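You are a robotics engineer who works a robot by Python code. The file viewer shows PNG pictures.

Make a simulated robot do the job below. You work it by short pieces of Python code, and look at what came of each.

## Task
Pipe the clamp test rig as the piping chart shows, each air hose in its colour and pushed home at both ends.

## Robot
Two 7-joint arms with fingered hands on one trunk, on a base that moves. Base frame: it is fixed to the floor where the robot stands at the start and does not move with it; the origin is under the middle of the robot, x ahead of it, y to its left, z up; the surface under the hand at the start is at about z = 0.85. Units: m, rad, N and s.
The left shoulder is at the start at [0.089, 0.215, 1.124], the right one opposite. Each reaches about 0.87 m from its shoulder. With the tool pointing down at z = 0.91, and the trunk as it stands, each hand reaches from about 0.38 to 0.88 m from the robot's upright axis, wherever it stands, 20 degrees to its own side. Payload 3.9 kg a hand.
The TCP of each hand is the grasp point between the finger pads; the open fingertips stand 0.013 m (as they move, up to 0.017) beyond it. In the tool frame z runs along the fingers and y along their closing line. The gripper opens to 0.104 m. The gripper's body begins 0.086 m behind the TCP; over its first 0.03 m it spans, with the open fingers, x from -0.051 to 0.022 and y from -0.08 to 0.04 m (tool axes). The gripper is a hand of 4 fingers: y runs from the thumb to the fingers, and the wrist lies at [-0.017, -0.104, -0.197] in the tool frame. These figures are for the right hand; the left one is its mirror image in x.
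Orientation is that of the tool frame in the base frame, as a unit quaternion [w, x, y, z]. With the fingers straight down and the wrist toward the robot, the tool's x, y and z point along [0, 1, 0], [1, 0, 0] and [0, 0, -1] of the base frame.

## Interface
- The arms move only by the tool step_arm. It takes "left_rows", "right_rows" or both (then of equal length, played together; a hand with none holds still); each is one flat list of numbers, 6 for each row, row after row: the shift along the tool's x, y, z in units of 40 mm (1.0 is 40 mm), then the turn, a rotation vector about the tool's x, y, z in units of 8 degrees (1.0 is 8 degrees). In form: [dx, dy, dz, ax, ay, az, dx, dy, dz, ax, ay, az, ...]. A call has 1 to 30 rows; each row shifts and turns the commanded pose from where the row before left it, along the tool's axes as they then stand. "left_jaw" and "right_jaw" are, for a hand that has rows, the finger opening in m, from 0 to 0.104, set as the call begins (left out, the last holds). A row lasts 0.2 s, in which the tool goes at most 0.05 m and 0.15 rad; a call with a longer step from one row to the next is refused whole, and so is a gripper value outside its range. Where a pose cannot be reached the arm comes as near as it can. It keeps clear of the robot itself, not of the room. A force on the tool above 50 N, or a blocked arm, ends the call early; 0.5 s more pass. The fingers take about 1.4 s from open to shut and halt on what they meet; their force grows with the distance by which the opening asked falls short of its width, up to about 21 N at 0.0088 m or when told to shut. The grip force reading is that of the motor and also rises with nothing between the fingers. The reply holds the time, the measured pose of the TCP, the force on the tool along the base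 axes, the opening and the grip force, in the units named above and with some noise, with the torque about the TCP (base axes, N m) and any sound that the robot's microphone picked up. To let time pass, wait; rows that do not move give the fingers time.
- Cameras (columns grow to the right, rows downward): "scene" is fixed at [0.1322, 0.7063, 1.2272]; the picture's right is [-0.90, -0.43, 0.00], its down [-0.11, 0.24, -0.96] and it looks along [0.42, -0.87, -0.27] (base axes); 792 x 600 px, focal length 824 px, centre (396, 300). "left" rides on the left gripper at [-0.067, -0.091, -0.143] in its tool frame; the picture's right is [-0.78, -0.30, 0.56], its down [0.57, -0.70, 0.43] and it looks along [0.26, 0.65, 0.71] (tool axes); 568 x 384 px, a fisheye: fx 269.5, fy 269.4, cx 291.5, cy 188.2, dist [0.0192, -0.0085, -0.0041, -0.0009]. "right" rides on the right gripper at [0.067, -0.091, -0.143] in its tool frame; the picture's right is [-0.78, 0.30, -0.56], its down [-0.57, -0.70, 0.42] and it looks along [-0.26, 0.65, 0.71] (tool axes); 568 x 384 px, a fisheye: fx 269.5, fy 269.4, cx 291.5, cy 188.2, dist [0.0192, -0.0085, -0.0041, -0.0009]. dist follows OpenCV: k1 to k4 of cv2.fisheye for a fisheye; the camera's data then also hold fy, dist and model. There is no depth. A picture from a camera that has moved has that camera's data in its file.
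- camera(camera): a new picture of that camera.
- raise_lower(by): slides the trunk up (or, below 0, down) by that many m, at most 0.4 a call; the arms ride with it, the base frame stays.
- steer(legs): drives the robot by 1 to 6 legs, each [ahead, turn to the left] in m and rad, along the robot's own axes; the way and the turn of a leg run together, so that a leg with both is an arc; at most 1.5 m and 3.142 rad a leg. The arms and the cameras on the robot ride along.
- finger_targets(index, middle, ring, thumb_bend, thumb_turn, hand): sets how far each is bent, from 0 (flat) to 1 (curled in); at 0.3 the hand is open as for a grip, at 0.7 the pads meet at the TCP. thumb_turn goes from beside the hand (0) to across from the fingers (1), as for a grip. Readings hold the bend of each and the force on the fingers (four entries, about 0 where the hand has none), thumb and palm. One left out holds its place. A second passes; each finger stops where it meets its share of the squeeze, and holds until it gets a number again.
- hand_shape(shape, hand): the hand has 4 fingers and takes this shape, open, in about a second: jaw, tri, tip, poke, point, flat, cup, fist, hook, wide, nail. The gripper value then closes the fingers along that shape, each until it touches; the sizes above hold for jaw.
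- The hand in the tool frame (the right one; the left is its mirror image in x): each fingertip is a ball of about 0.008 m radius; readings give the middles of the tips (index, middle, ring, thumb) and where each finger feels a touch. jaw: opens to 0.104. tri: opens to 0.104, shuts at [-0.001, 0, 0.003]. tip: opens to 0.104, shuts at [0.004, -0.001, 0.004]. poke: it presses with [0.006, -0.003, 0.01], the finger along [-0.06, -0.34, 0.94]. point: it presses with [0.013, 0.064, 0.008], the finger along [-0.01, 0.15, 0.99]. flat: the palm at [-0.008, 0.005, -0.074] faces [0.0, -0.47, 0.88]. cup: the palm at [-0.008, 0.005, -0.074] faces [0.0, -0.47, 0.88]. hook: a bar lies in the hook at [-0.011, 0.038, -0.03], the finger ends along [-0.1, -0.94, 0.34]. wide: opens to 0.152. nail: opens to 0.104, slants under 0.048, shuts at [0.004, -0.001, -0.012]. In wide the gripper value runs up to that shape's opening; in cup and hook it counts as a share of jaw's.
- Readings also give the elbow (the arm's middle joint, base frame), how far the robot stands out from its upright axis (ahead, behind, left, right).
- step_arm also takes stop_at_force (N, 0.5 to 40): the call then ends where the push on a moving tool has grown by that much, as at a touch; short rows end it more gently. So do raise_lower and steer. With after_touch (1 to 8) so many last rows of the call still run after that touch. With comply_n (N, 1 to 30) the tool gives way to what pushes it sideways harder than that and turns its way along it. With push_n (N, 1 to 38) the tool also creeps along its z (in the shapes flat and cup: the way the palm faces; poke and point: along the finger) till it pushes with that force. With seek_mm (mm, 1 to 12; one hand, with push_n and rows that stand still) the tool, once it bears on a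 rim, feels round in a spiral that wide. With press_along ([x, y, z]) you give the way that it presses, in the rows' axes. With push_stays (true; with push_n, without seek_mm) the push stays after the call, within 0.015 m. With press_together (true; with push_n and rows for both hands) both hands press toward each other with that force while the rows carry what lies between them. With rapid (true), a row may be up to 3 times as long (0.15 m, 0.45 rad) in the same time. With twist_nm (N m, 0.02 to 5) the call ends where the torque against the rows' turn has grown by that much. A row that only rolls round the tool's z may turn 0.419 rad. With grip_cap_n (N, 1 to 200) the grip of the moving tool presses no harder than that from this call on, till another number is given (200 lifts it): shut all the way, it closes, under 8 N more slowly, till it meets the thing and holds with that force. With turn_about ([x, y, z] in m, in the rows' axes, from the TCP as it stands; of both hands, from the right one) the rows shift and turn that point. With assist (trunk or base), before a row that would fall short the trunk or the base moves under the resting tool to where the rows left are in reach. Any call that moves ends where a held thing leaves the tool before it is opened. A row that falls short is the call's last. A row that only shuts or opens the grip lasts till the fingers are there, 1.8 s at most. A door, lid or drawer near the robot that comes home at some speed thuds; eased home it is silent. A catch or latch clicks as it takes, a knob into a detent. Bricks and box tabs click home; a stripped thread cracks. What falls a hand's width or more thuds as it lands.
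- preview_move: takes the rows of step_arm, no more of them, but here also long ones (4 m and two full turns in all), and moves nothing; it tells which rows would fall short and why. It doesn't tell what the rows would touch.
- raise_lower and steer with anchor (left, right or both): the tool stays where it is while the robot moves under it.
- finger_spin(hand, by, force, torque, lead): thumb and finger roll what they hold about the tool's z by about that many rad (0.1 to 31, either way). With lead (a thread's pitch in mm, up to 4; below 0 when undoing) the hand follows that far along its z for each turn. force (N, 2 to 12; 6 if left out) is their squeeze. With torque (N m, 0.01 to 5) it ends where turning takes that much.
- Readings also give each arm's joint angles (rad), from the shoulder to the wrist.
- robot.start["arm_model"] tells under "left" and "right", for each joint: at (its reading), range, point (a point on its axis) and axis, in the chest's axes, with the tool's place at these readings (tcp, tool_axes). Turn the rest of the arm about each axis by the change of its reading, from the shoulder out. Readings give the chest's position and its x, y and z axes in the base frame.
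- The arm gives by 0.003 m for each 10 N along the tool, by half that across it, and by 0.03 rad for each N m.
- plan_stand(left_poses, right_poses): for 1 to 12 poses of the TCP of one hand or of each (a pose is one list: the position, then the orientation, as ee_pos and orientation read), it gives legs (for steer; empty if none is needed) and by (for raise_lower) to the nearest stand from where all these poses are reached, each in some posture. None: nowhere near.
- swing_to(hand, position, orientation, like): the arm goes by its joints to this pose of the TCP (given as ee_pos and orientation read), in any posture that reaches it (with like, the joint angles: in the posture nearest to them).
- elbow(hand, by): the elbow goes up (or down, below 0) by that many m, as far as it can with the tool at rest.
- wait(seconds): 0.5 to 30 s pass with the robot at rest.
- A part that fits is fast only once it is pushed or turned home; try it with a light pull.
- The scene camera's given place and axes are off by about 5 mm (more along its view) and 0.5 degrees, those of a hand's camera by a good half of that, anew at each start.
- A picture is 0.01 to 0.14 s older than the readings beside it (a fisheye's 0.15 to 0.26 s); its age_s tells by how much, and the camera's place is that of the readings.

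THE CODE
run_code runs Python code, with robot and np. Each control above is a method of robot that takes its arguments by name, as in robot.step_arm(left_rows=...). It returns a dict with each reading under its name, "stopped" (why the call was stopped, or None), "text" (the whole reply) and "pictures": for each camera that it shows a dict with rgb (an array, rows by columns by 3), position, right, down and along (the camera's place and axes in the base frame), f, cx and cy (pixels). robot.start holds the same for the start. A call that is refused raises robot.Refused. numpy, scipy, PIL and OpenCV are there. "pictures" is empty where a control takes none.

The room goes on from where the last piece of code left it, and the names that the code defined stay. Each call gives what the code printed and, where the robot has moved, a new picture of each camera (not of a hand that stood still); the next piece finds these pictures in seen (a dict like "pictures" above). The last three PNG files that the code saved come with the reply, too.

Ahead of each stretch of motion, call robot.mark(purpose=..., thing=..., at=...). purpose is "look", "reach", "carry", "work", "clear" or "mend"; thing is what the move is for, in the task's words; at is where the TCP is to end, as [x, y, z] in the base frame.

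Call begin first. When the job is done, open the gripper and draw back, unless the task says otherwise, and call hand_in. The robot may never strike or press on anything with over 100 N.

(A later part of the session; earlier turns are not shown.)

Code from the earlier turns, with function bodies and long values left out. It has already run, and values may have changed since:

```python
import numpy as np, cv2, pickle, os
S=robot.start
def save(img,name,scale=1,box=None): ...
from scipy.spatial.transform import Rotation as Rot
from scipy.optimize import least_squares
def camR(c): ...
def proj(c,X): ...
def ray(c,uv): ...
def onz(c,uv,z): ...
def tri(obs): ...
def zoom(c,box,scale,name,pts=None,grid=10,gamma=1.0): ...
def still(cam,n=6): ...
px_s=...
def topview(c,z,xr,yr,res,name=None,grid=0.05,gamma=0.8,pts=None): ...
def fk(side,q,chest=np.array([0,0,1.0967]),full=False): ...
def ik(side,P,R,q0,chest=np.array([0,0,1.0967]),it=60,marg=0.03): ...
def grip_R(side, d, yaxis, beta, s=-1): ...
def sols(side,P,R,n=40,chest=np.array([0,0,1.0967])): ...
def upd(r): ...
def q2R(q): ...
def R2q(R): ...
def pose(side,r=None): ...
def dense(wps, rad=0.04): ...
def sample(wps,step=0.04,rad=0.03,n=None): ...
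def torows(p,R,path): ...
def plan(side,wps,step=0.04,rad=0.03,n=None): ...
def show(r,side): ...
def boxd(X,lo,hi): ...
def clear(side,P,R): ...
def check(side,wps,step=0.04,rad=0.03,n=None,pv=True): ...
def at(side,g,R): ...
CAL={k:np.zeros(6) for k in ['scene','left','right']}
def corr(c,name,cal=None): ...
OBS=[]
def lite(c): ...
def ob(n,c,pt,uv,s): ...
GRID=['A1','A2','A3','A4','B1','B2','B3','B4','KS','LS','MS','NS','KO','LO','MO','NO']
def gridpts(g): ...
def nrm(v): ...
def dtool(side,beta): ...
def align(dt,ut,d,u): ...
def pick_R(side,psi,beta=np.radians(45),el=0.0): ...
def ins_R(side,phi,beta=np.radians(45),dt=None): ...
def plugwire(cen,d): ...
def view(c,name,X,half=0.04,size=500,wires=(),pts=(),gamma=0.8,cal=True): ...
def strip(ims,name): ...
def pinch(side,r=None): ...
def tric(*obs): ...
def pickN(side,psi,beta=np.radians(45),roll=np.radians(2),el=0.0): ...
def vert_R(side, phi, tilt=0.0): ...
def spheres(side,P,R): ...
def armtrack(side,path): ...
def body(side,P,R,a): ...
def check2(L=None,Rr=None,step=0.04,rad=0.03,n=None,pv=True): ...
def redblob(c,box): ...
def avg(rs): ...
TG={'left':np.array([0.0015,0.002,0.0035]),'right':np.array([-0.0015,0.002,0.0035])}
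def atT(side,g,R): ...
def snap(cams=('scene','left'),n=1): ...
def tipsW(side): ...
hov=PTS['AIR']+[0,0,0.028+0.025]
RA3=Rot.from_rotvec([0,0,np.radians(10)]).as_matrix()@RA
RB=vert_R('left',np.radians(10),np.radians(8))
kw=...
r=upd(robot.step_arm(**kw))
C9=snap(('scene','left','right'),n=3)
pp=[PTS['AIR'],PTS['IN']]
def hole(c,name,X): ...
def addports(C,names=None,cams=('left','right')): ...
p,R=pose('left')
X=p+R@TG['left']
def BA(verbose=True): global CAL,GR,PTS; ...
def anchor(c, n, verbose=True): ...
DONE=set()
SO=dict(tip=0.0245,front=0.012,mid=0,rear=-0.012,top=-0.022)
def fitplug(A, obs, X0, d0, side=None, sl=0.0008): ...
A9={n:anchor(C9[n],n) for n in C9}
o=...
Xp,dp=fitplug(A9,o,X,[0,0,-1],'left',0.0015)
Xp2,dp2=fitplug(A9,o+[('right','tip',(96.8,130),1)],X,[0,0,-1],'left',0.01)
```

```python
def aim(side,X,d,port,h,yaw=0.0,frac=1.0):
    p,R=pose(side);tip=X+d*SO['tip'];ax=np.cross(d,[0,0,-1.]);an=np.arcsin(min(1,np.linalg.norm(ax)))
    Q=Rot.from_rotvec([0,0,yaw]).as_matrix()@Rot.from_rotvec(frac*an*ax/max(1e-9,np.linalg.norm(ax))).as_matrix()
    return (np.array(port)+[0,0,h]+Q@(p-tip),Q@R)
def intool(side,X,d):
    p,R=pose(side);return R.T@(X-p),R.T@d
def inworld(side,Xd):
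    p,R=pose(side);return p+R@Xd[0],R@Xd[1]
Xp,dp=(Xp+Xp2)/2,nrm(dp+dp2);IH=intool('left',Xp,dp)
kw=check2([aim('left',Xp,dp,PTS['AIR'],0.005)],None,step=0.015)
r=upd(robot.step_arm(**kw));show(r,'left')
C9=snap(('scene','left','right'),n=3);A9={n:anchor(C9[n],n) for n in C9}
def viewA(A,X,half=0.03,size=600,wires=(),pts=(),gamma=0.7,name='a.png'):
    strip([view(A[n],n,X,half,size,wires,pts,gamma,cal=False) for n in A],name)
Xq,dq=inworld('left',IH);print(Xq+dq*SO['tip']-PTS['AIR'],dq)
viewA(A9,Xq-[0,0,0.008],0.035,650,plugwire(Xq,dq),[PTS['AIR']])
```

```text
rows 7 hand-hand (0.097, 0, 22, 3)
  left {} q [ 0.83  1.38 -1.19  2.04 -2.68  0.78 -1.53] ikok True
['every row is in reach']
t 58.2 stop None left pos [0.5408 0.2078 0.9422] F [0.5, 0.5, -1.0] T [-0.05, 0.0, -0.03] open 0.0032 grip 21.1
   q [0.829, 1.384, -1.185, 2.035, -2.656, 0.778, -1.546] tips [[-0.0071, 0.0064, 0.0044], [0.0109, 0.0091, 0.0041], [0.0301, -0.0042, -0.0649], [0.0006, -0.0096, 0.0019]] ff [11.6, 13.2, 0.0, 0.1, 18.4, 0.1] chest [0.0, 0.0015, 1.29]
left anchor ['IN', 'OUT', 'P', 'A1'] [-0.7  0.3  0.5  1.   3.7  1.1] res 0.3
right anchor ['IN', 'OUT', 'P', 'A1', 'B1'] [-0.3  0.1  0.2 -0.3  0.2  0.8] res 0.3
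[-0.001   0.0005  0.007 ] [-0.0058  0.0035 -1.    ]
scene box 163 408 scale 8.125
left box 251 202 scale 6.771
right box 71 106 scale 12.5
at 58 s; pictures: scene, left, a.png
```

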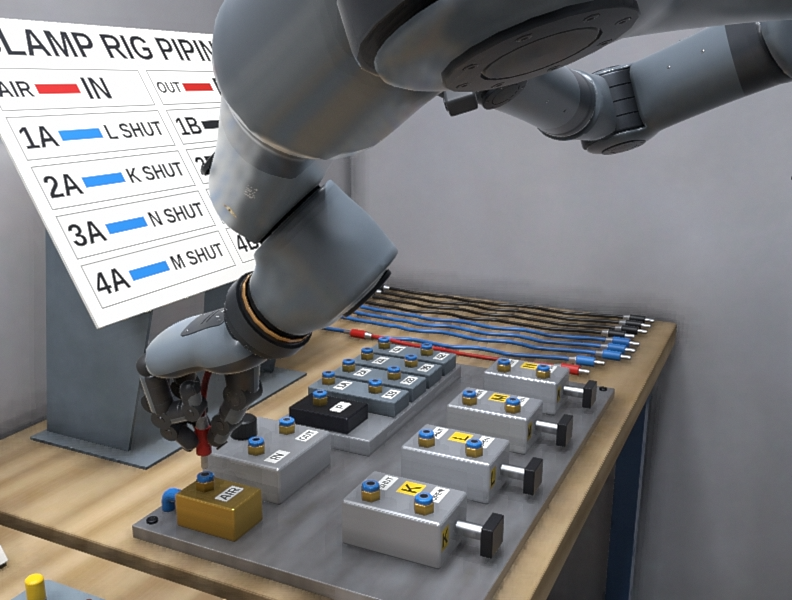

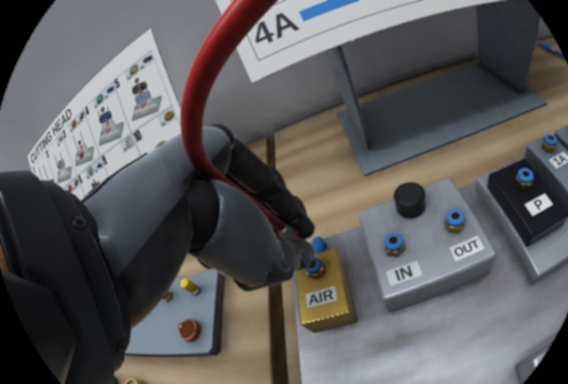

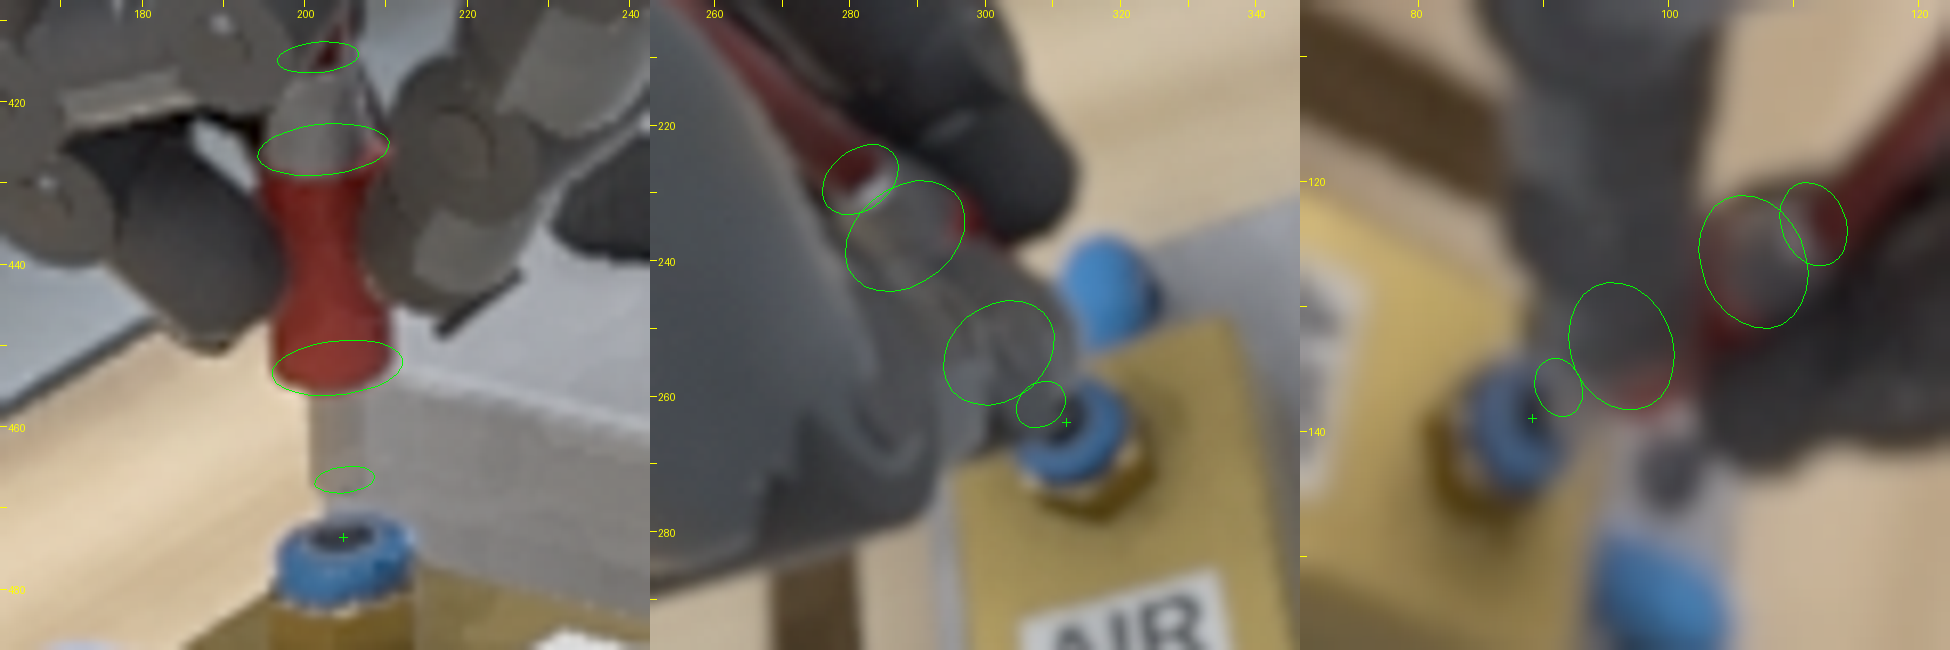

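```python
robot.mark(purpose='work',thing='first red hose into AIR',at=[0.541,0.2075,0.922])
p,R=pose('left')
rows=torows(p,R,[(p+[0.0005,-0.0003,-z],R) for z in [0.003,0.006,0.009,0.012,0.015,0.018,0.021]])
r=upd(robot.step_arm(left_rows=rows,stop_at_force=4));show(r,'left');print([l for l in r['text'].split('\n') if 'sound' in l or 'hear' in l])
Xq,dq=inworld('left',IH);print(Xq+dq*SO['tip']-PTS['AIR'],dq)
C9=snap(('scene',),n=3);A9={n:anchor(C9[n],n) for n in C9}
viewA(A9,Xq-[0,0,0.008],0.035,650,plugwire(Xq,dq),[PTS['AIR']])
```

```text
t 59.5 stop stopped in row 4 (left hand): the force on the tool changed by as much as was asked; the commanded pose now lies on the row's line, as far along as the tool got left pos [0.5424 0.2068 0.936 ] F [0.1, -0.2, 0.2] T [0.02, -0.04, -0.03] open 0.0032 grip 20.8
   q [0.822, 1.37, -1.187, 2.023, -2.669, 0.777, -1.545] tips [[-0.0071, 0.0064, 0.0044], [0.0109, 0.0091, 0.0041], [0.0301, -0.0042, -0.0649], [0.0006, -0.0096, 0.0019]] ff [11.8, 13.6, 0.0, 0.0, 19.0, 0.0] chest [-0.0004, 0.0015, 1.29]
[]
[ 0.0005 -0.0004  0.0008] [-0.006   0.0063 -1.    ]
scene box 163 414 scale 8.125
at 60 s; pictures: scene, left, a.png
```

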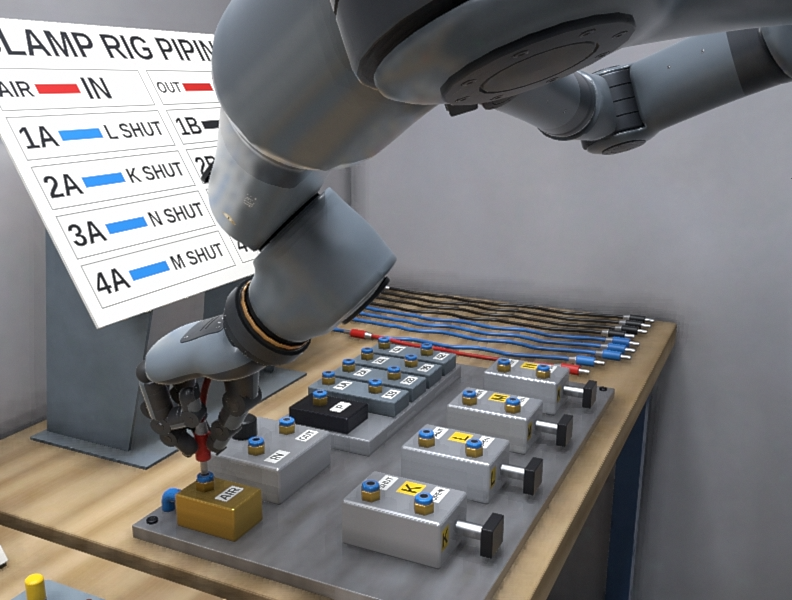

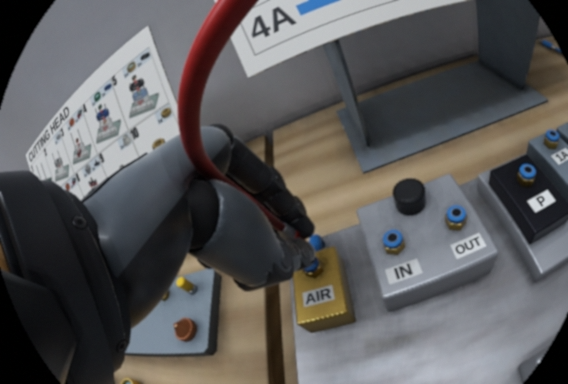

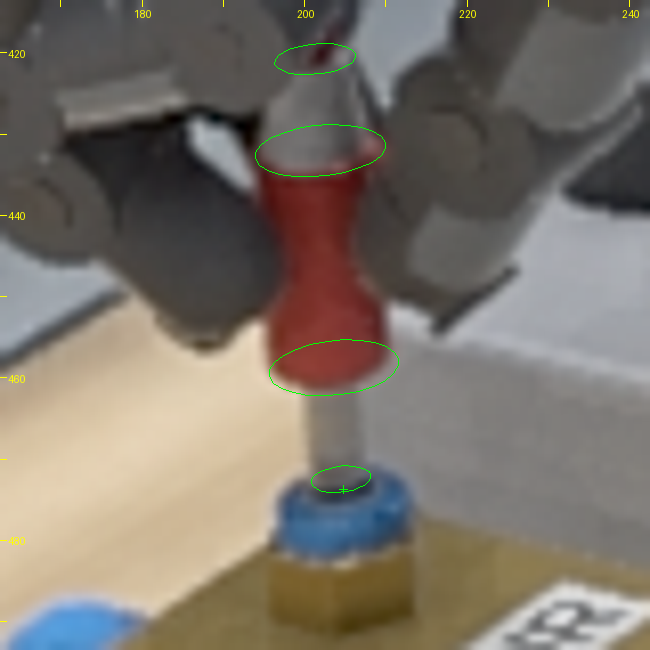

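```python
p,R=pose('left');dn=[float(v) for v in R.T@np.array([0,0,-1.])]
r=upd(robot.step_arm(left_rows=[0]*6,push_n=15,seek_mm=2.5,press_along=dn));show(r,'left')
def extra(r): print({k:v for k,v in r.items() if k not in S and k not in('pictures','text')})
extra(r)
Xq,dq=inworld('left',IH);print(Xq+dq*SO['tip']-PTS['AIR'],dq)
C9=snap(('scene','left'),n=3);A9={n:anchor(C9[n],n) for n in C9}
viewA(A9,Xq-[0,0,0.008],0.035,650,plugwire(Xq,dq),[PTS['AIR']])
```

```text
t 76.3 stop None left pos [0.5404 0.2083 0.9268] F [0.5, -0.5, 6.6] T [0.01, -0.02, 0.01] open 0.0032 grip 20.7
   q [0.806, 1.339, -1.183, 2.012, -2.698, 0.824, -1.56] tips [[-0.0071, 0.0064, 0.0044], [0.0109, 0.0091, 0.0041], [0.0301, -0.0042, -0.0649], [0.0006, -0.0096, 0.0019]] ff [14.1, 15.9, 0.0, 0.0, 20.2, 0.0] chest [-0.0006, -0.0005, 1.291]
{'left_mean force': [-0.92, 0.49, 5.84], 'left_touch': [[-0.0035, 0.0034, 0.0032], [0.006, 0.0061, 0.0047], None, [0.0, -0.004, 0.0034]], 'right_mean force': [0.05, -0.19, 0.04], 'right_touch': [[0.0042, 0.0041, -0.006], None, None, [-0.0011, -0.0071, -0.0065]], "left joints allow a turn about the tool's z of": [0.698, -1.92], 'the left tool went since the first touch': [-0.0018, 0.0016, -0.0101]}
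[-0.0017  0.0024 -0.0082] [-0.0143  0.0495 -0.9987]
left anchor ['IN', 'OUT', 'P', 'A1'] [ 0.4  0.2  0.6  1.1  1.2 -0. ] res 0.2
scene box 164 425 scale 8.125
left box 252 201 scale 6.771
at 76 s; pictures: scene, left, a.png
```

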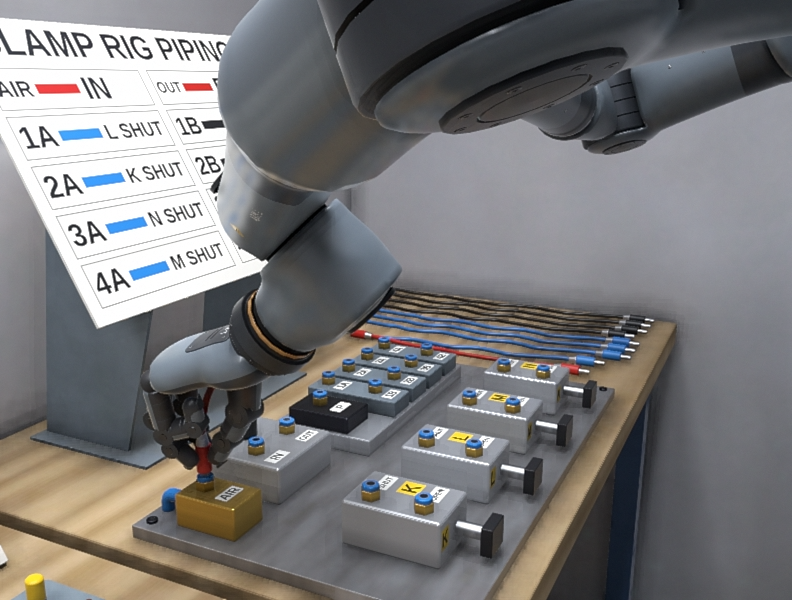

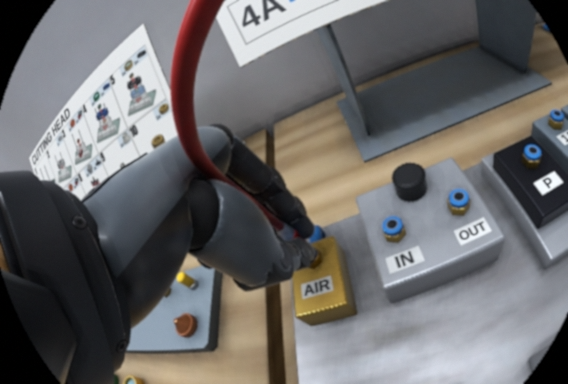

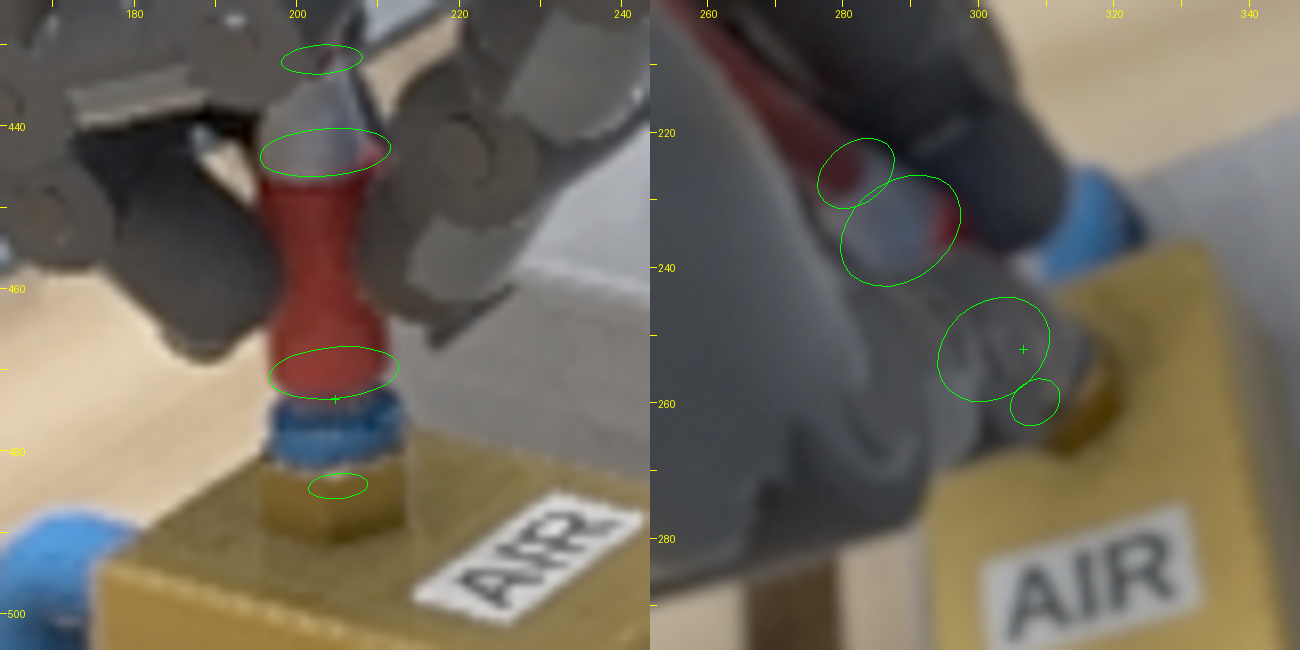

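```python
print(r['text'][-900:])
p,R=pose('left')
rows=torows(p,R,[(p+[0,0,-z],R) for z in [0.002,0.004,0.006]]+[(p+[0,0,-0.006],R)]*2)
r=upd(robot.step_arm(left_rows=rows,stop_at_force=16));show(r,'left');extra(r)
Xq,dq=inworld('left',IH);print(Xq+dq*SO['tip']-PTS['AIR'],dq)
C9=snap(('scene',),n=3);A9={n:anchor(C9[n],n) for n in C9}
viewA(A9,Xq-[0,0,0.008],0.035,650,plugwire(Xq,dq),[PTS['AIR']])
```

```text
ght_wrist_torque: [-0.01, 0.04, -0.01]
right_opening: 0.0057
right_grasp_force: 9.6
right_shape: nail
right_bend: [0.75, 1.0, 1.0, 0.5, 1.0]
right_finger forces: [8.6, 0.0, 0.0, 0.0, 8.9, 0.1]
right_fingertips: [[0.0068, 0.0087, -0.0129], [-0.0111, -0.0018, -0.0575], [-0.0298, -0.0038, -0.0641], [0.001, -0.013, -0.0132]]
right_touch: [[0.0042, 0.0041, -0.006], -, -, [-0.0011, -0.0071, -0.0065]]
right_joint angles: [1.007, 0.627, -1.072, 2.065, 0.316, -1.227, 0.442]
right_elbow: [0.3341, -0.3245, 1.1881]
left joints allow a turn about the tool's z of: [0.698, -1.92]
the left tool went since the first touch: [-0.0018, 0.0016, -0.0101]
trunk travel left (down, up): [-0.743, 0.197]
robot x, y, heading: [-0.003, -0.0004, 0.003]
stands out: [0.597, 0.235, 0.549, 0.391]
chest position: [-0.0006, -0.0005, 1.291]
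chest axes: [[1.0, -0.0001, 0.0007], [0.0001, 1.0, 0.0004], [-0.0007, -0.0004, 1.0]]
t 77.7 stop None left pos [0.5406 0.2094 0.9256] F [0.3, 0.1, 15.8] T [0.09, -0.05, 0.01] open 0.003 grip 21.0
   q [0.801, 1.337, -1.182, 2.009, -2.709, 0.819, -1.555] tips [[-0.0071, 0.0064, 0.0044], [0.0109, 0.0091, 0.0041], [0.0301, -0.0042, -0.0649], [0.0006, -0.0096, 0.0019]] ff [14.5, 16.7, 0.0, 0.0, 21.6, 0.0] chest [-0.002, -0.0013, 1.2908]
{'left_mean force': [-0.49, 0.11, 15.7], 'left_touch': [[-0.0029, 0.0037, 0.0028], [0.0075, 0.0057, 0.0058], None, [0.0007, -0.0035, 0.003]], 'right_mean force': [-0.15, -0.25, -0.1], 'right_touch': [[0.0041, 0.0044, -0.0059], None, None, [0.0024, -0.0077, -0.007]], "left joints allow a turn about the tool's z of": [2.269, -6.109]}
[-0.0013  0.0035 -0.0094] [-0.0085  0.0471 -0.9989]
scene box 163 427 scale 8.125
at 78 s; pictures: scene, a.png
```

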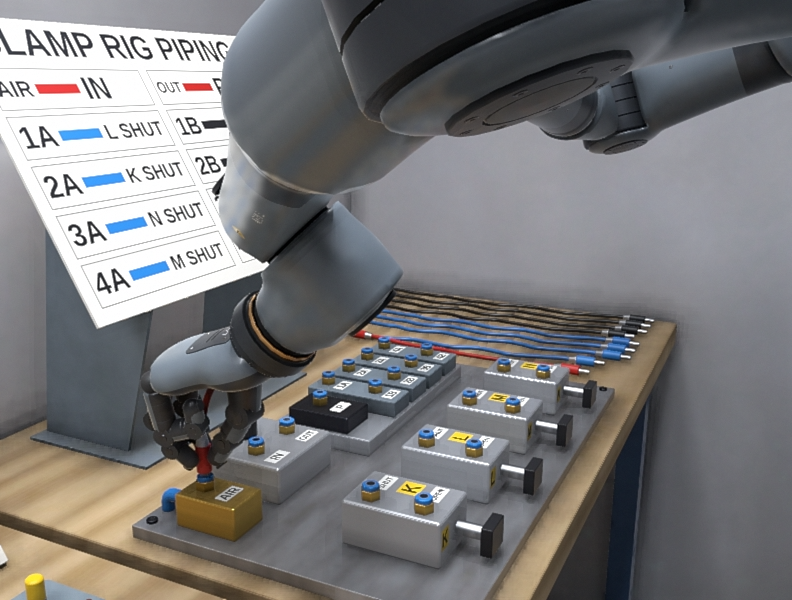

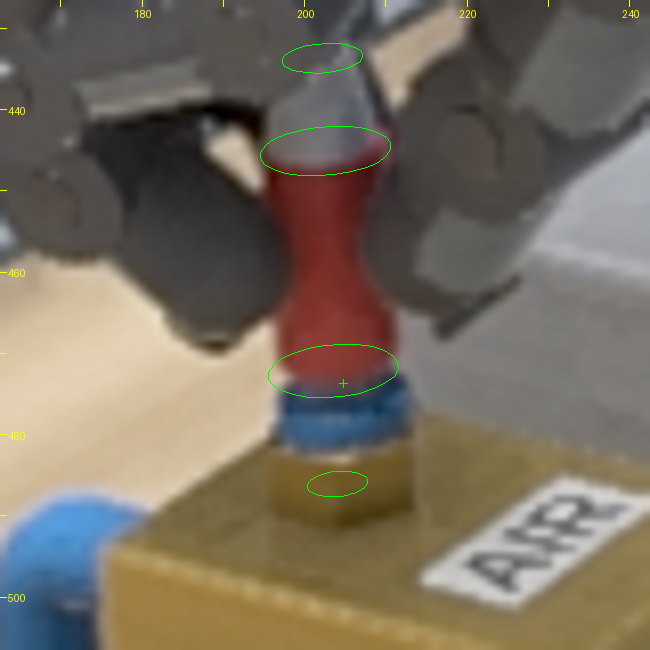

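```python
p,R=pose('left')
rows=torows(p,R,[(p+[0,0,-z],R) for z in [0.0017,0.0034,0.005]]+[(p+[0,0,-0.005],R)]*2)
r=upd(robot.step_arm(left_rows=rows));show(r,'left');extra(r)
Xq,dq=inworld('left',IH);print(Xq+dq*SO['tip']-PTS['AIR'],dq)
C9=snap(('scene',),n=3);A9={n:anchor(C9[n],n) for n in C9}
viewA(A9,PTS['AIR']+[0,0,0.008],0.025,750,[],[PTS['AIR']])
```

```text
t 78.9 stop None left pos [0.5415 0.2085 0.9217] F [-0.5, -1.2, 16.6] T [0.05, -0.02, -0.01] open 0.003 grip 21.1
   q [0.796, 1.328, -1.183, 2.002, -2.721, 0.817, -1.552] tips [[-0.0071, 0.0064, 0.0044], [0.0109, 0.0091, 0.0041], [0.0301, -0.0042, -0.0649], [0.0006, -0.0096, 0.0019]] ff [14.9, 17.0, 0.0, 0.1, 22.3, 0.0] chest [-0.0022, -0.0014, 1.2908]
{'left_mean force': [-0.46, -0.14, 17.01], 'left_touch': [[-0.0028, 0.0047, 0.0031], [0.0069, 0.0057, 0.0056], None, [0.0011, -0.0046, 0.0034]], 'right_mean force': [-0.09, -0.23, 0.13], 'right_touch': [[0.0041, 0.0034, -0.0054], None, None, [0.002, -0.0086, -0.0052]], "left joints allow a turn about the tool's z of": [2.269, -6.109], 'heard': 'snap'}
[-0.0004  0.0026 -0.0133] [-0.0082  0.0471 -0.9989]
scene box 176 436 scale 13.393
at 79 s; pictures: scene, left, a.png
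```

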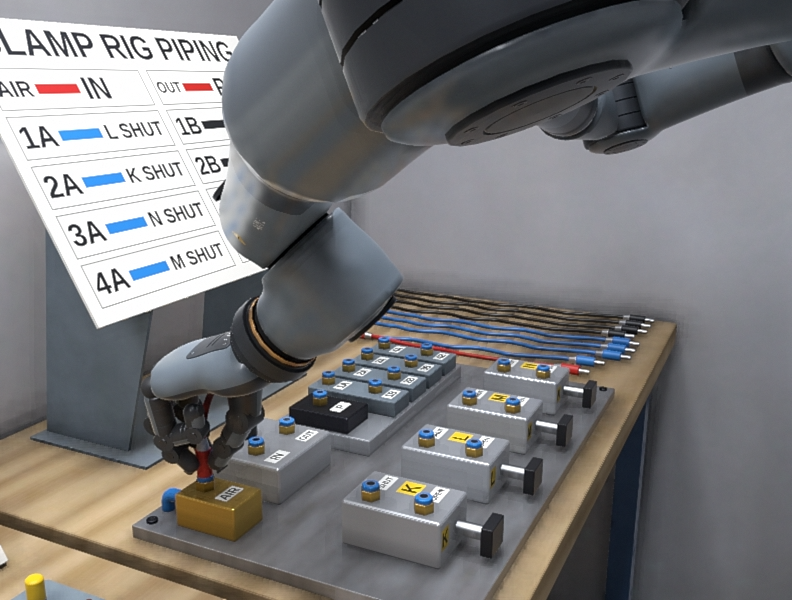

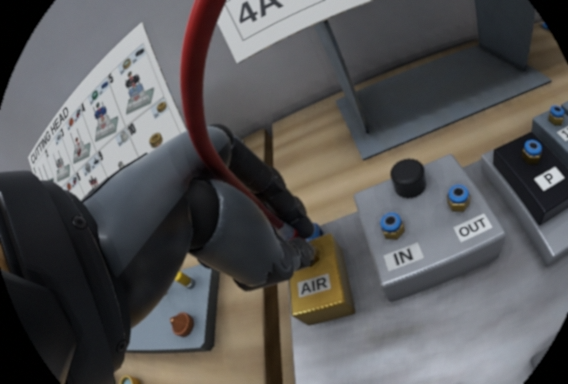

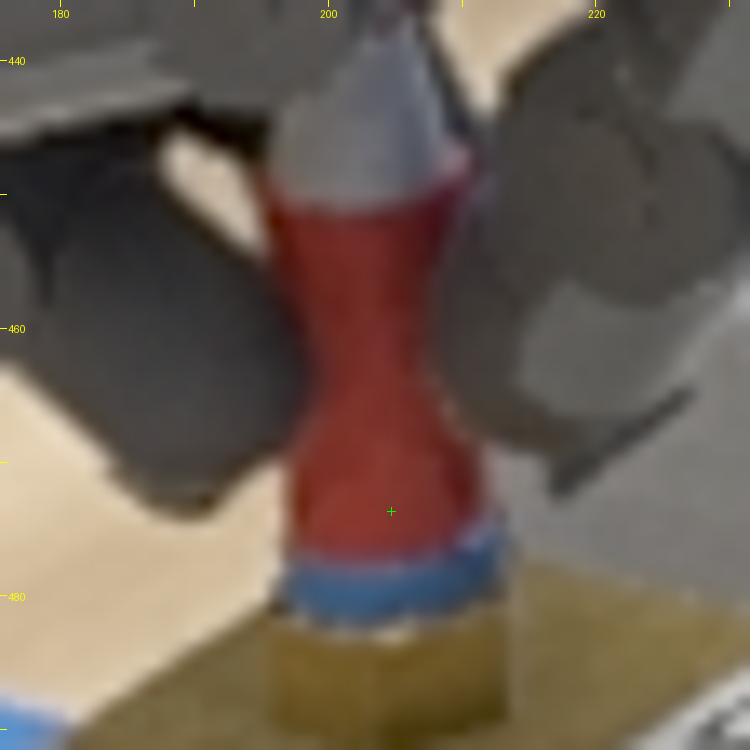

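```python
p,R=pose('left')
print('seat: centre',R.T@(PTS['AIR']+[0,0,0.012]-p),'dir',R.T@np.array([0,0,-1.]))
rows=torows(p,R,[(p+[0,0,z],R) for z in [0.004,0.0085]]+[(p+[0,0,0.0085],R)]*2)
r=upd(robot.step_arm(left_rows=rows));show(r,'left');extra(r)
p,R=pose('left')
print('seat: centre',R.T@(PTS['AIR']+[0,0,0.012]-p),'dir',R.T@np.array([0,0,-1.]))
C9=snap(('scene',),n=2);A9={n:anchor(C9[n],n) for n in C9}
viewA(A9,PTS['AIR']+[0,0,0.008],0.025,500,[],[PTS['AIR']])
np.set_printoptions(precision=2)
DT={'left':nrm([0.2,-0.17,0.96]),'right':nrm([-0.2,-0.17,0.96])}
def tri_R(side,phi,d=(0,0,-1),dt=None):
    return align(DT[side] if dt is None else dt,[0,1,0],d,[np.cos(phi),np.sin(phi),0])
ch=np.array(r['chest position'])
for nm,P_,ph in [('A1',PTS['A1'],-50),('A4',PTS['A4'],-50),('B4',PTS['B4'],-50),('leg',(0.35,-0.15,0.96),30),('leg4',(0.33,-0.28,0.96),30),('KO',PTS['KO'],-45),('KO',PTS['KO'],0),('LO',PTS['LO'],-45),('NO',PTS['NO'],0),('NO',PTS['NO'],40)]:
    o=sols('left',np.array(P_)+[0,0,0.02],tri_R('left',np.radians(ph)),14,ch);s=''
    for sg in (1,-1):
        oo=[a for a in o if a[0][5]*sg>0]
        if oo: q,e,m=max(oo,key=lambda a:a[2]);s+=f'\n     {q} {e} {m:.2f}'
    print(nm,ph,s)
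np.set_printoptions(precision=4)
```

```text
seat: centre [0.0021 0.0012 0.0057] dir [ 0.1812 -0.17    0.9687]
t 79.8 stop None left pos [0.5408 0.2077 0.9228] F [1.4, -2.7, 4.9] T [0.03, 0.03, 0.02] open 0.003 grip 21.0
   q [0.799, 1.332, -1.183, 2.007, -2.707, 0.82, -1.557] tips [[-0.0071, 0.0064, 0.0044], [0.0109, 0.0091, 0.0041], [0.0301, -0.0042, -0.0649], [0.0006, -0.0096, 0.0019]] ff [15.1, 16.0, 0.0, 0.0, 19.7, 0.0] chest [0.0002, -0.0, 1.2902]
{'left_mean force': [0.58, -1.87, 5.46], 'left_touch': [[-0.0034, 0.0037, 0.0024], [0.0069, 0.007, 0.0049], None, [0.0006, -0.005, 0.003]], 'right_mean force': [-0.09, -0.01, -0.28], 'right_touch': [[0.0044, 0.0038, -0.0051], None, None, [0.0022, -0.0075, -0.0044]], "left joints allow a turn about the tool's z of": [2.269, -6.109]}
seat: centre [0.0029 0.0019 0.0068] dir [ 0.1797 -0.1654  0.9697]
scene box 176 436 scale 8.929
A1 -50 
     [ 0.36 -0.05 -0.03  1.41 -2.47  1.26  2.41] [0.2  0.2  1.03] 0.35
     [ 1.35  0.82 -1.87  1.69  0.66 -0.11  1.1 ] [0.35 0.35 1.28] 0.70
A4 -50 
     [ 1.02  0.39 -1.32  1.46  0.86 -0.57  0.58] [0.34 0.26 1.16] 0.79
B4 -50 
     [ 1.75  0.33 -2.06  1.37 -2.07  0.06 -1.9 ] [0.38 0.19 1.35] 0.51
     [ 1.11  0.5  -1.54  1.66  0.58 -0.51  1.02] [0.35 0.29 1.19] 0.85
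leg 30 
     [ 1.7  -0.01 -1.63  1.68 -2.18  1.79 -0.5 ] [0.35 0.1  1.31] 0.21
     [-0.11 -0.29 -1.27  1.65 -1.04 -1.73  1.54] [0.05 0.11 1.02] 0.11
leg4 30 
KO -45 
     [-0.45  0.72  0.03  2.11 -1.78  1.03  2.41] [-0.03  0.41  1.09] 0.41
     [ 1.67  1.62 -2.34  2.27 -2.82 -0.06 -1.92] [0.18 0.48 1.38] 0.05
KO 0 
     [-0.77  0.12  0.06  2.44 -2.6   0.93  2.96] [-0.12  0.24  1.07] 0.04
LO -45 
     [ 0.95  1.42 -1.49  2.28 -2.38  0.3  -2.38] [0.21 0.48 1.29] 0.24
     [ 1.26  1.37 -2.15  2.27 -0.74 -0.29  2.18] [0.24 0.47 1.31] 0.24
NO 0 
     [ 0.14  0.12 -1.03  2.09  2.7   1.49 -2.06] [0.13 0.23 1.01] 0.17
     [ 0.79  0.28 -1.66  2.   -0.12 -1.66  1.97] [0.29 0.25 1.09] 0.35
NO 40 
     [ 1.45 -0.09 -1.61  1.51 -2.35  1.91 -0.49] [0.35 0.1  1.24] 0.09
     [-0.17 -0.37 -1.2   1.45 -1.14 -1.69  1.74] [0.04 0.09 1.03] 0.03
at 80 s; pictures: scene, a.png
```

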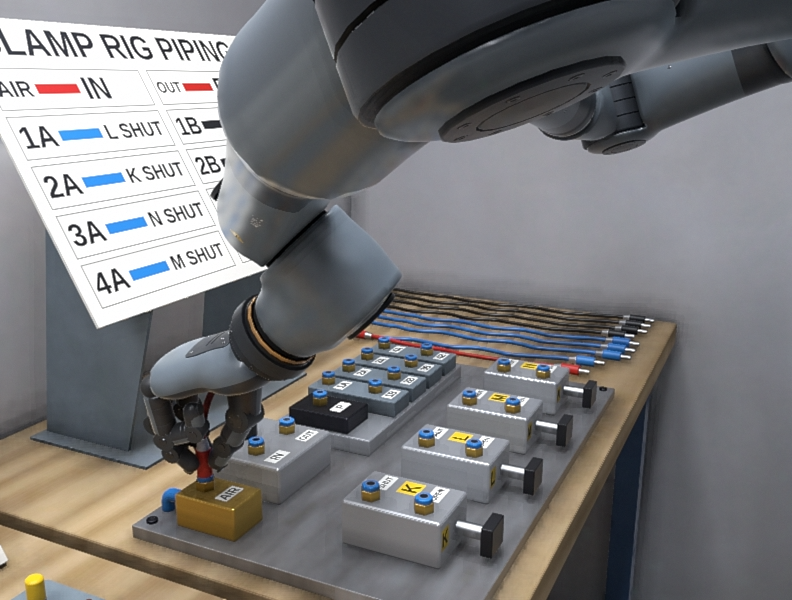

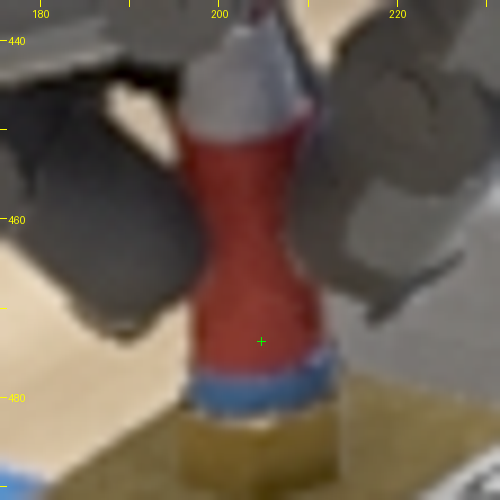

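```python
p,R=pose('left')
rows=torows(p,R,[(p+[0,0,z],R) for z in [0.003,0.006]]+[(p+[0,0,0.006],R)]*2)
r=upd(robot.step_arm(left_rows=rows));show(r,'left');extra(r)
DONE.add('AIR')
if r['left_mean force'][2]<0 or r['left_ee_pos'][2]<0.9255:
    robot.mark(purpose='clear',thing='first red hose at AIR',at=[0.50,0.33,1.05])
    p,R=pose('left')
    r=upd(robot.step_arm(left_rows=[0]*6,left_jaw=0.03));show(r,'left')
    p,R=pose('left')
    Rn=Rot.from_rotvec([0,0,np.radians(-10)]).as_matrix()@R
    kw=check2([(p+[-0.004,0.035,0.022],R),(np.array([0.50,0.33,1.05]),Rn)],None,step=0.03,rad=0.015)
    r=upd(robot.step_arm(**kw));show(r,'left');show(r,'right');print(r['left_elbow'])
```

```text
t 80.7 stop None left pos [0.54   0.2095 0.9224] F [2.5, -1.9, 0.1] T [0.03, 0.0, -0.02] open 0.0028 grip 20.5
   q [0.803, 1.335, -1.183, 2.011, -2.695, 0.826, -1.564] tips [[-0.0071, 0.0064, 0.0044], [0.0109, 0.0091, 0.0041], [0.0301, -0.0042, -0.0649], [0.0006, -0.0096, 0.0019]] ff [14.2, 14.6, 0.0, 0.0, 17.5, 0.0] chest [0.0008, 0.0002, 1.2911]
{'left_mean force': [1.53, -2.36, 0.15], 'left_touch': [[-0.0026, 0.0037, 0.0032], [0.007, 0.0062, 0.0042], None, [0.0017, -0.0043, 0.0028]], 'right_mean force': [-0.42, -0.31, 0.39], 'right_touch': [[0.0045, 0.0044, -0.0046], None, None, [0.003, -0.0077, -0.005]], "left joints allow a turn about the tool's z of": [0.698, -1.92]}
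t 82.3 stop None left pos [0.5404 0.2102 0.9246] F [0.6, -0.1, -0.7] T [0.02, 0.0, 0.02] open 0.0319 grip 0.0
   q [0.805, 1.34, -1.182, 2.012, -2.691, 0.826, -1.564] tips [[-0.0085, 0.0228, 0.0045], [0.0106, 0.0228, 0.0038], [0.0304, -0.0067, -0.0548], [0.0012, -0.024, 0.0028]] ff [0.0, 0.0, 0.0, 0.1, 0.1, 0.0] chest [-0.0002, 0.0009, 1.29]
rows 8 hand-hand (0.136, 0, 22, 21)
  left {'valves': (0.035, 0, 12)} q [ 0.91  1.97 -1.31  2.06 -1.67  0.28 -2.56] ikok True
['every row is in reach']
t 84.3 stop None left pos [0.4998 0.3301 1.0524] F [0.1, 1.5, 0.2] T [0.0, 0.0, -0.02] open 0.0319 grip 0.0
   q [0.885, 1.972, -1.278, 2.061, -1.674, 0.274, -2.557] tips [[-0.0085, 0.0228, 0.0045], [0.0106, 0.0228, 0.0038], [0.031, -0.0073, -0.0545], [0.0012, -0.024, 0.0028]] ff [0.0, 0.0, 0.1, 0.0, 0.0, 0.1] chest [-0.0002, 0.001, 1.29]
t 84.3 stop None right pos [0.5721 0.0671 1.1405] F [-0.4, 0.3, -0.3] T [0.02, 0.0, 0.0] open 0.0057 grip 9.7
   q [1.007, 0.627, -1.072, 2.065, 0.316, -1.227, 0.442] tips [[0.0086, 0.0085, -0.0114], [-0.0111, -0.0018, -0.0575], [-0.0298, -0.0038, -0.0641], [-0.0001, -0.0132, -0.0136]] ff [9.1, 0.0, 0.0, 0.0, 9.0, 0.1] chest [-0.0002, 0.001, 1.29]
[0.0907, 0.493, 1.3893]
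at 84 s; pictures: scene, left
```

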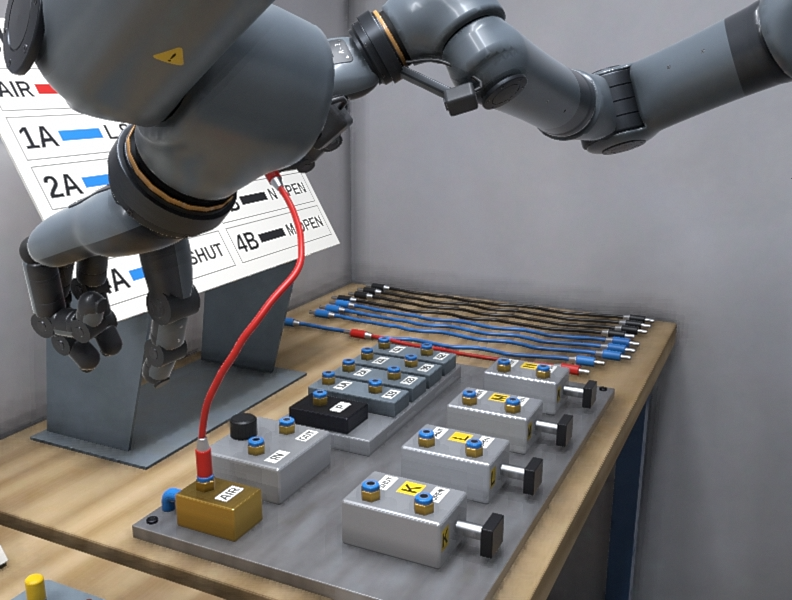

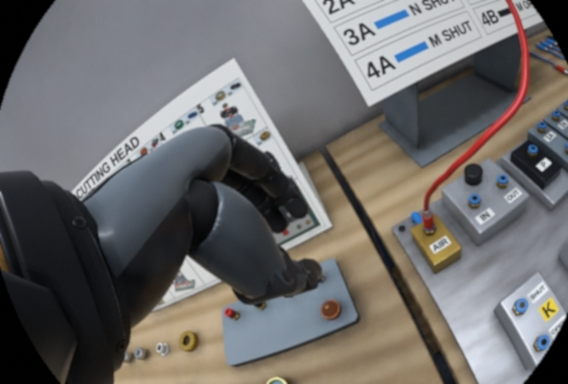

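```python
GP={'right':np.array([0.0042,-0.0015,-0.0125]),'left':np.array([-0.0042,-0.0015,-0.0125])}
Ra=pick_R('right',np.radians(-90),np.radians(90),el=np.radians(-10))
Rb=pick_R('right',np.radians(-125),np.radians(90),el=np.radians(-42))
kw=check2(None,[at('right',(0.51,0.02,1.07),Ra),at('right',(0.462,0.085,0.95),Rb)],step=0.025)
robot.mark(purpose='mend',thing='first red hose, second plug',at=list(at('right',(0.462,0.085,0.95),Rb)[0]))
r=upd(robot.step_arm(**kw));show(r,'right')
```

```text
rows 32 hand-hand (0.153, 27, 22, 22)
  right {'clamps': (0.039, 31, 8)} q [ 0.23  0.16 -1.15  1.82 -0.52 -1.53  2.39] ikok True
Traceback (most recent call last):
  File "code45", line 5, in <module>
    kw=check2(None,[at('right',(0.51,0.02,1.07),Ra),at('right',(0.462,0.085,0.95),Rb)],step=0.025)
  File "code26", line 34, in check2
    if pv: print(robot.preview_move(**kw)['text'].split('\n')[0:-1 if len(kw)==1 else -2])
                 ~~~~~~~~~~~~~~~~~~^^^^^^
Refused: rows must be a list of 6 to 180 entries
at 84 s; pictures: none, as the robot has not moved
```

```python
kw=check2(None,[at('right',(0.51,0.02,1.07),Ra),at('right',(0.462,0.085,0.95),Rb)],step=0.036)
robot.mark(purpose='mend',thing='first red hose, second plug',at=list(at('right',(0.462,0.085,0.95),Rb)[0]))
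r=upd(robot.step_arm(**kw));show(r,'right')
```

```text
rows 23 hand-hand (0.153, 19, 22, 22)
  right {'clamps': (0.039, 22, 8)} q [ 0.23  0.16 -1.15  1.82 -0.52 -1.53  2.38] ikok True
['every row is in reach']
t 89.4 stop None right pos [0.466  0.0878 0.9371] F [-0.9, 0.5, -0.7] T [0.04, -0.01, 0.01] open 0.0057 grip 9.6
   q [0.232, 0.157, -1.152, 1.815, -0.525, -1.525, 2.393] tips [[0.0086, 0.0085, -0.0114], [-0.0111, -0.0018, -0.0575], [-0.0298, -0.0038, -0.0641], [-0.0001, -0.0132, -0.0136]] ff [9.2, 0.1, 0.0, 0.1, 9.0, 0.0] chest [0.0015, -0.0001, 1.2913]
at 90 s; pictures: scene, right
```

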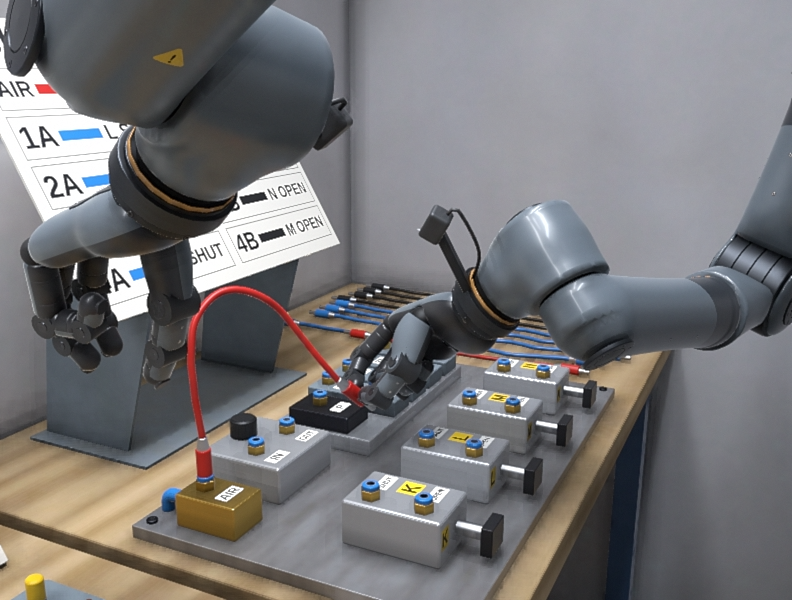

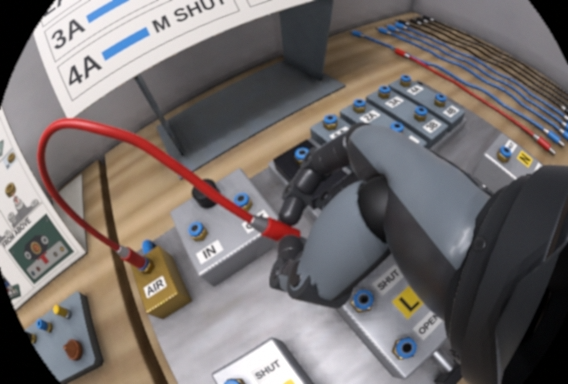

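```python
r=upd(robot.step_arm(right_rows=[0]*6,right_jaw=0.035));show(r,'right')
c1=robot.camera(camera='scene')['pictures']['scene']
p,R=pose('right')
Rc=tri_R('right',np.radians(15))
kw=check2(None,[(p+[-0.015,-0.03,0.025],R),atT('right',(0.46,0.01,0.99),Rc)],step=0.036,rad=0.02)
r=upd(robot.step_arm(**kw));show(r,'right')
zoom(c1,(150,250,500,550),2,'a.png')
```

```text
t 91.4 stop None right pos [0.4661 0.0877 0.9372] F [-0.3, 0.1, -0.6] T [-0.03, 0.0, 0.02] open 0.0345 grip 0.0
   q [0.232, 0.157, -1.152, 1.815, -0.524, -1.525, 2.391] tips [[0.0094, 0.0246, -0.0118], [-0.011, -0.0032, -0.0453], [-0.0295, -0.0069, -0.0536], [0.0004, -0.026, -0.0139]] ff [0.0, 0.0, 0.0, 0.1, 0.0, 0.0] chest [0.0014, -0.0, 1.2913]
rows 15 hand-hand (0.162, 0, 22, 22)
  right {} q [ 0.53  0.83 -1.15  2.3   0.08 -1.17  1.34] ikok True
['every row is in reach']
t 94.9 stop None right pos [0.4565 0.012  0.9949] F [-1.1, 0.6, -0.3] T [0.0, 0.03, 0.0] open 0.0351 grip 0.1
   q [0.52, 0.813, -1.133, 2.302, 0.091, -1.182, 1.318] tips [[0.0094, 0.0246, -0.0118], [-0.011, -0.0032, -0.0453], [-0.0295, -0.0069, -0.0536], [0.0004, -0.026, -0.0139]] ff [0.1, 0.1, 0.0, 0.1, 0.1, 0.1] chest [0.0004, 0.0016, 1.2907]
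at 95 s; pictures: scene, right, a.png
```

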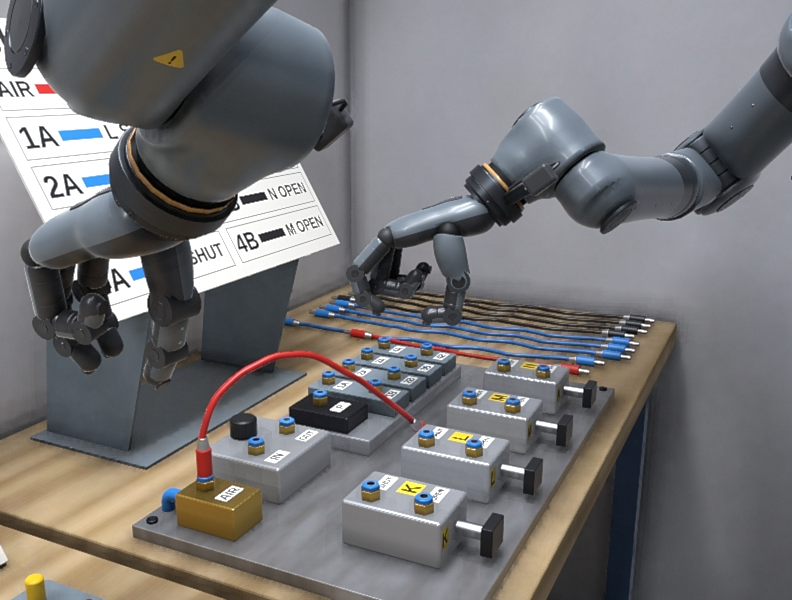

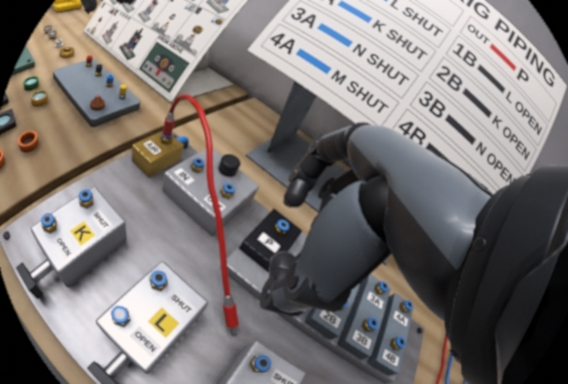

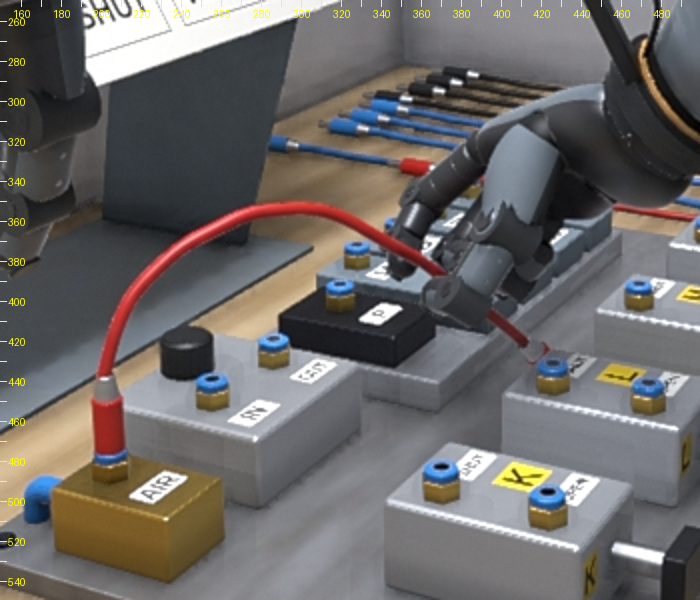

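```python
C10=snap(('scene','left','right'),n=4);A10={n:anchor(C10[n],n) for n in C10}
zoom(C10['right'],(130,80,330,384),4,'a.png',gamma=0.8)
zoom(C10['left'],(400,120,568,384),4,'b.png',gamma=0.8)
zoom(C10['scene'],(190,330,460,490),5,'c.png',gamma=0.8)
```

```text
left anchor ['IN', 'OUT', 'P', 'KS', 'KO'] [ 0.2 -0.2 -0.4  0.4 -1.1  1.1] res 0.2
right anchor ['IN', 'OUT', 'P', 'A3', 'B3', 'B4', 'MS', 'LS', 'LO', 'KS', 'KO'] [-0.4 -0.7  0.6  1.5 -3.3  0.2] res 0.6
at 95 s; pictures: a.png, b.png, c.png
```

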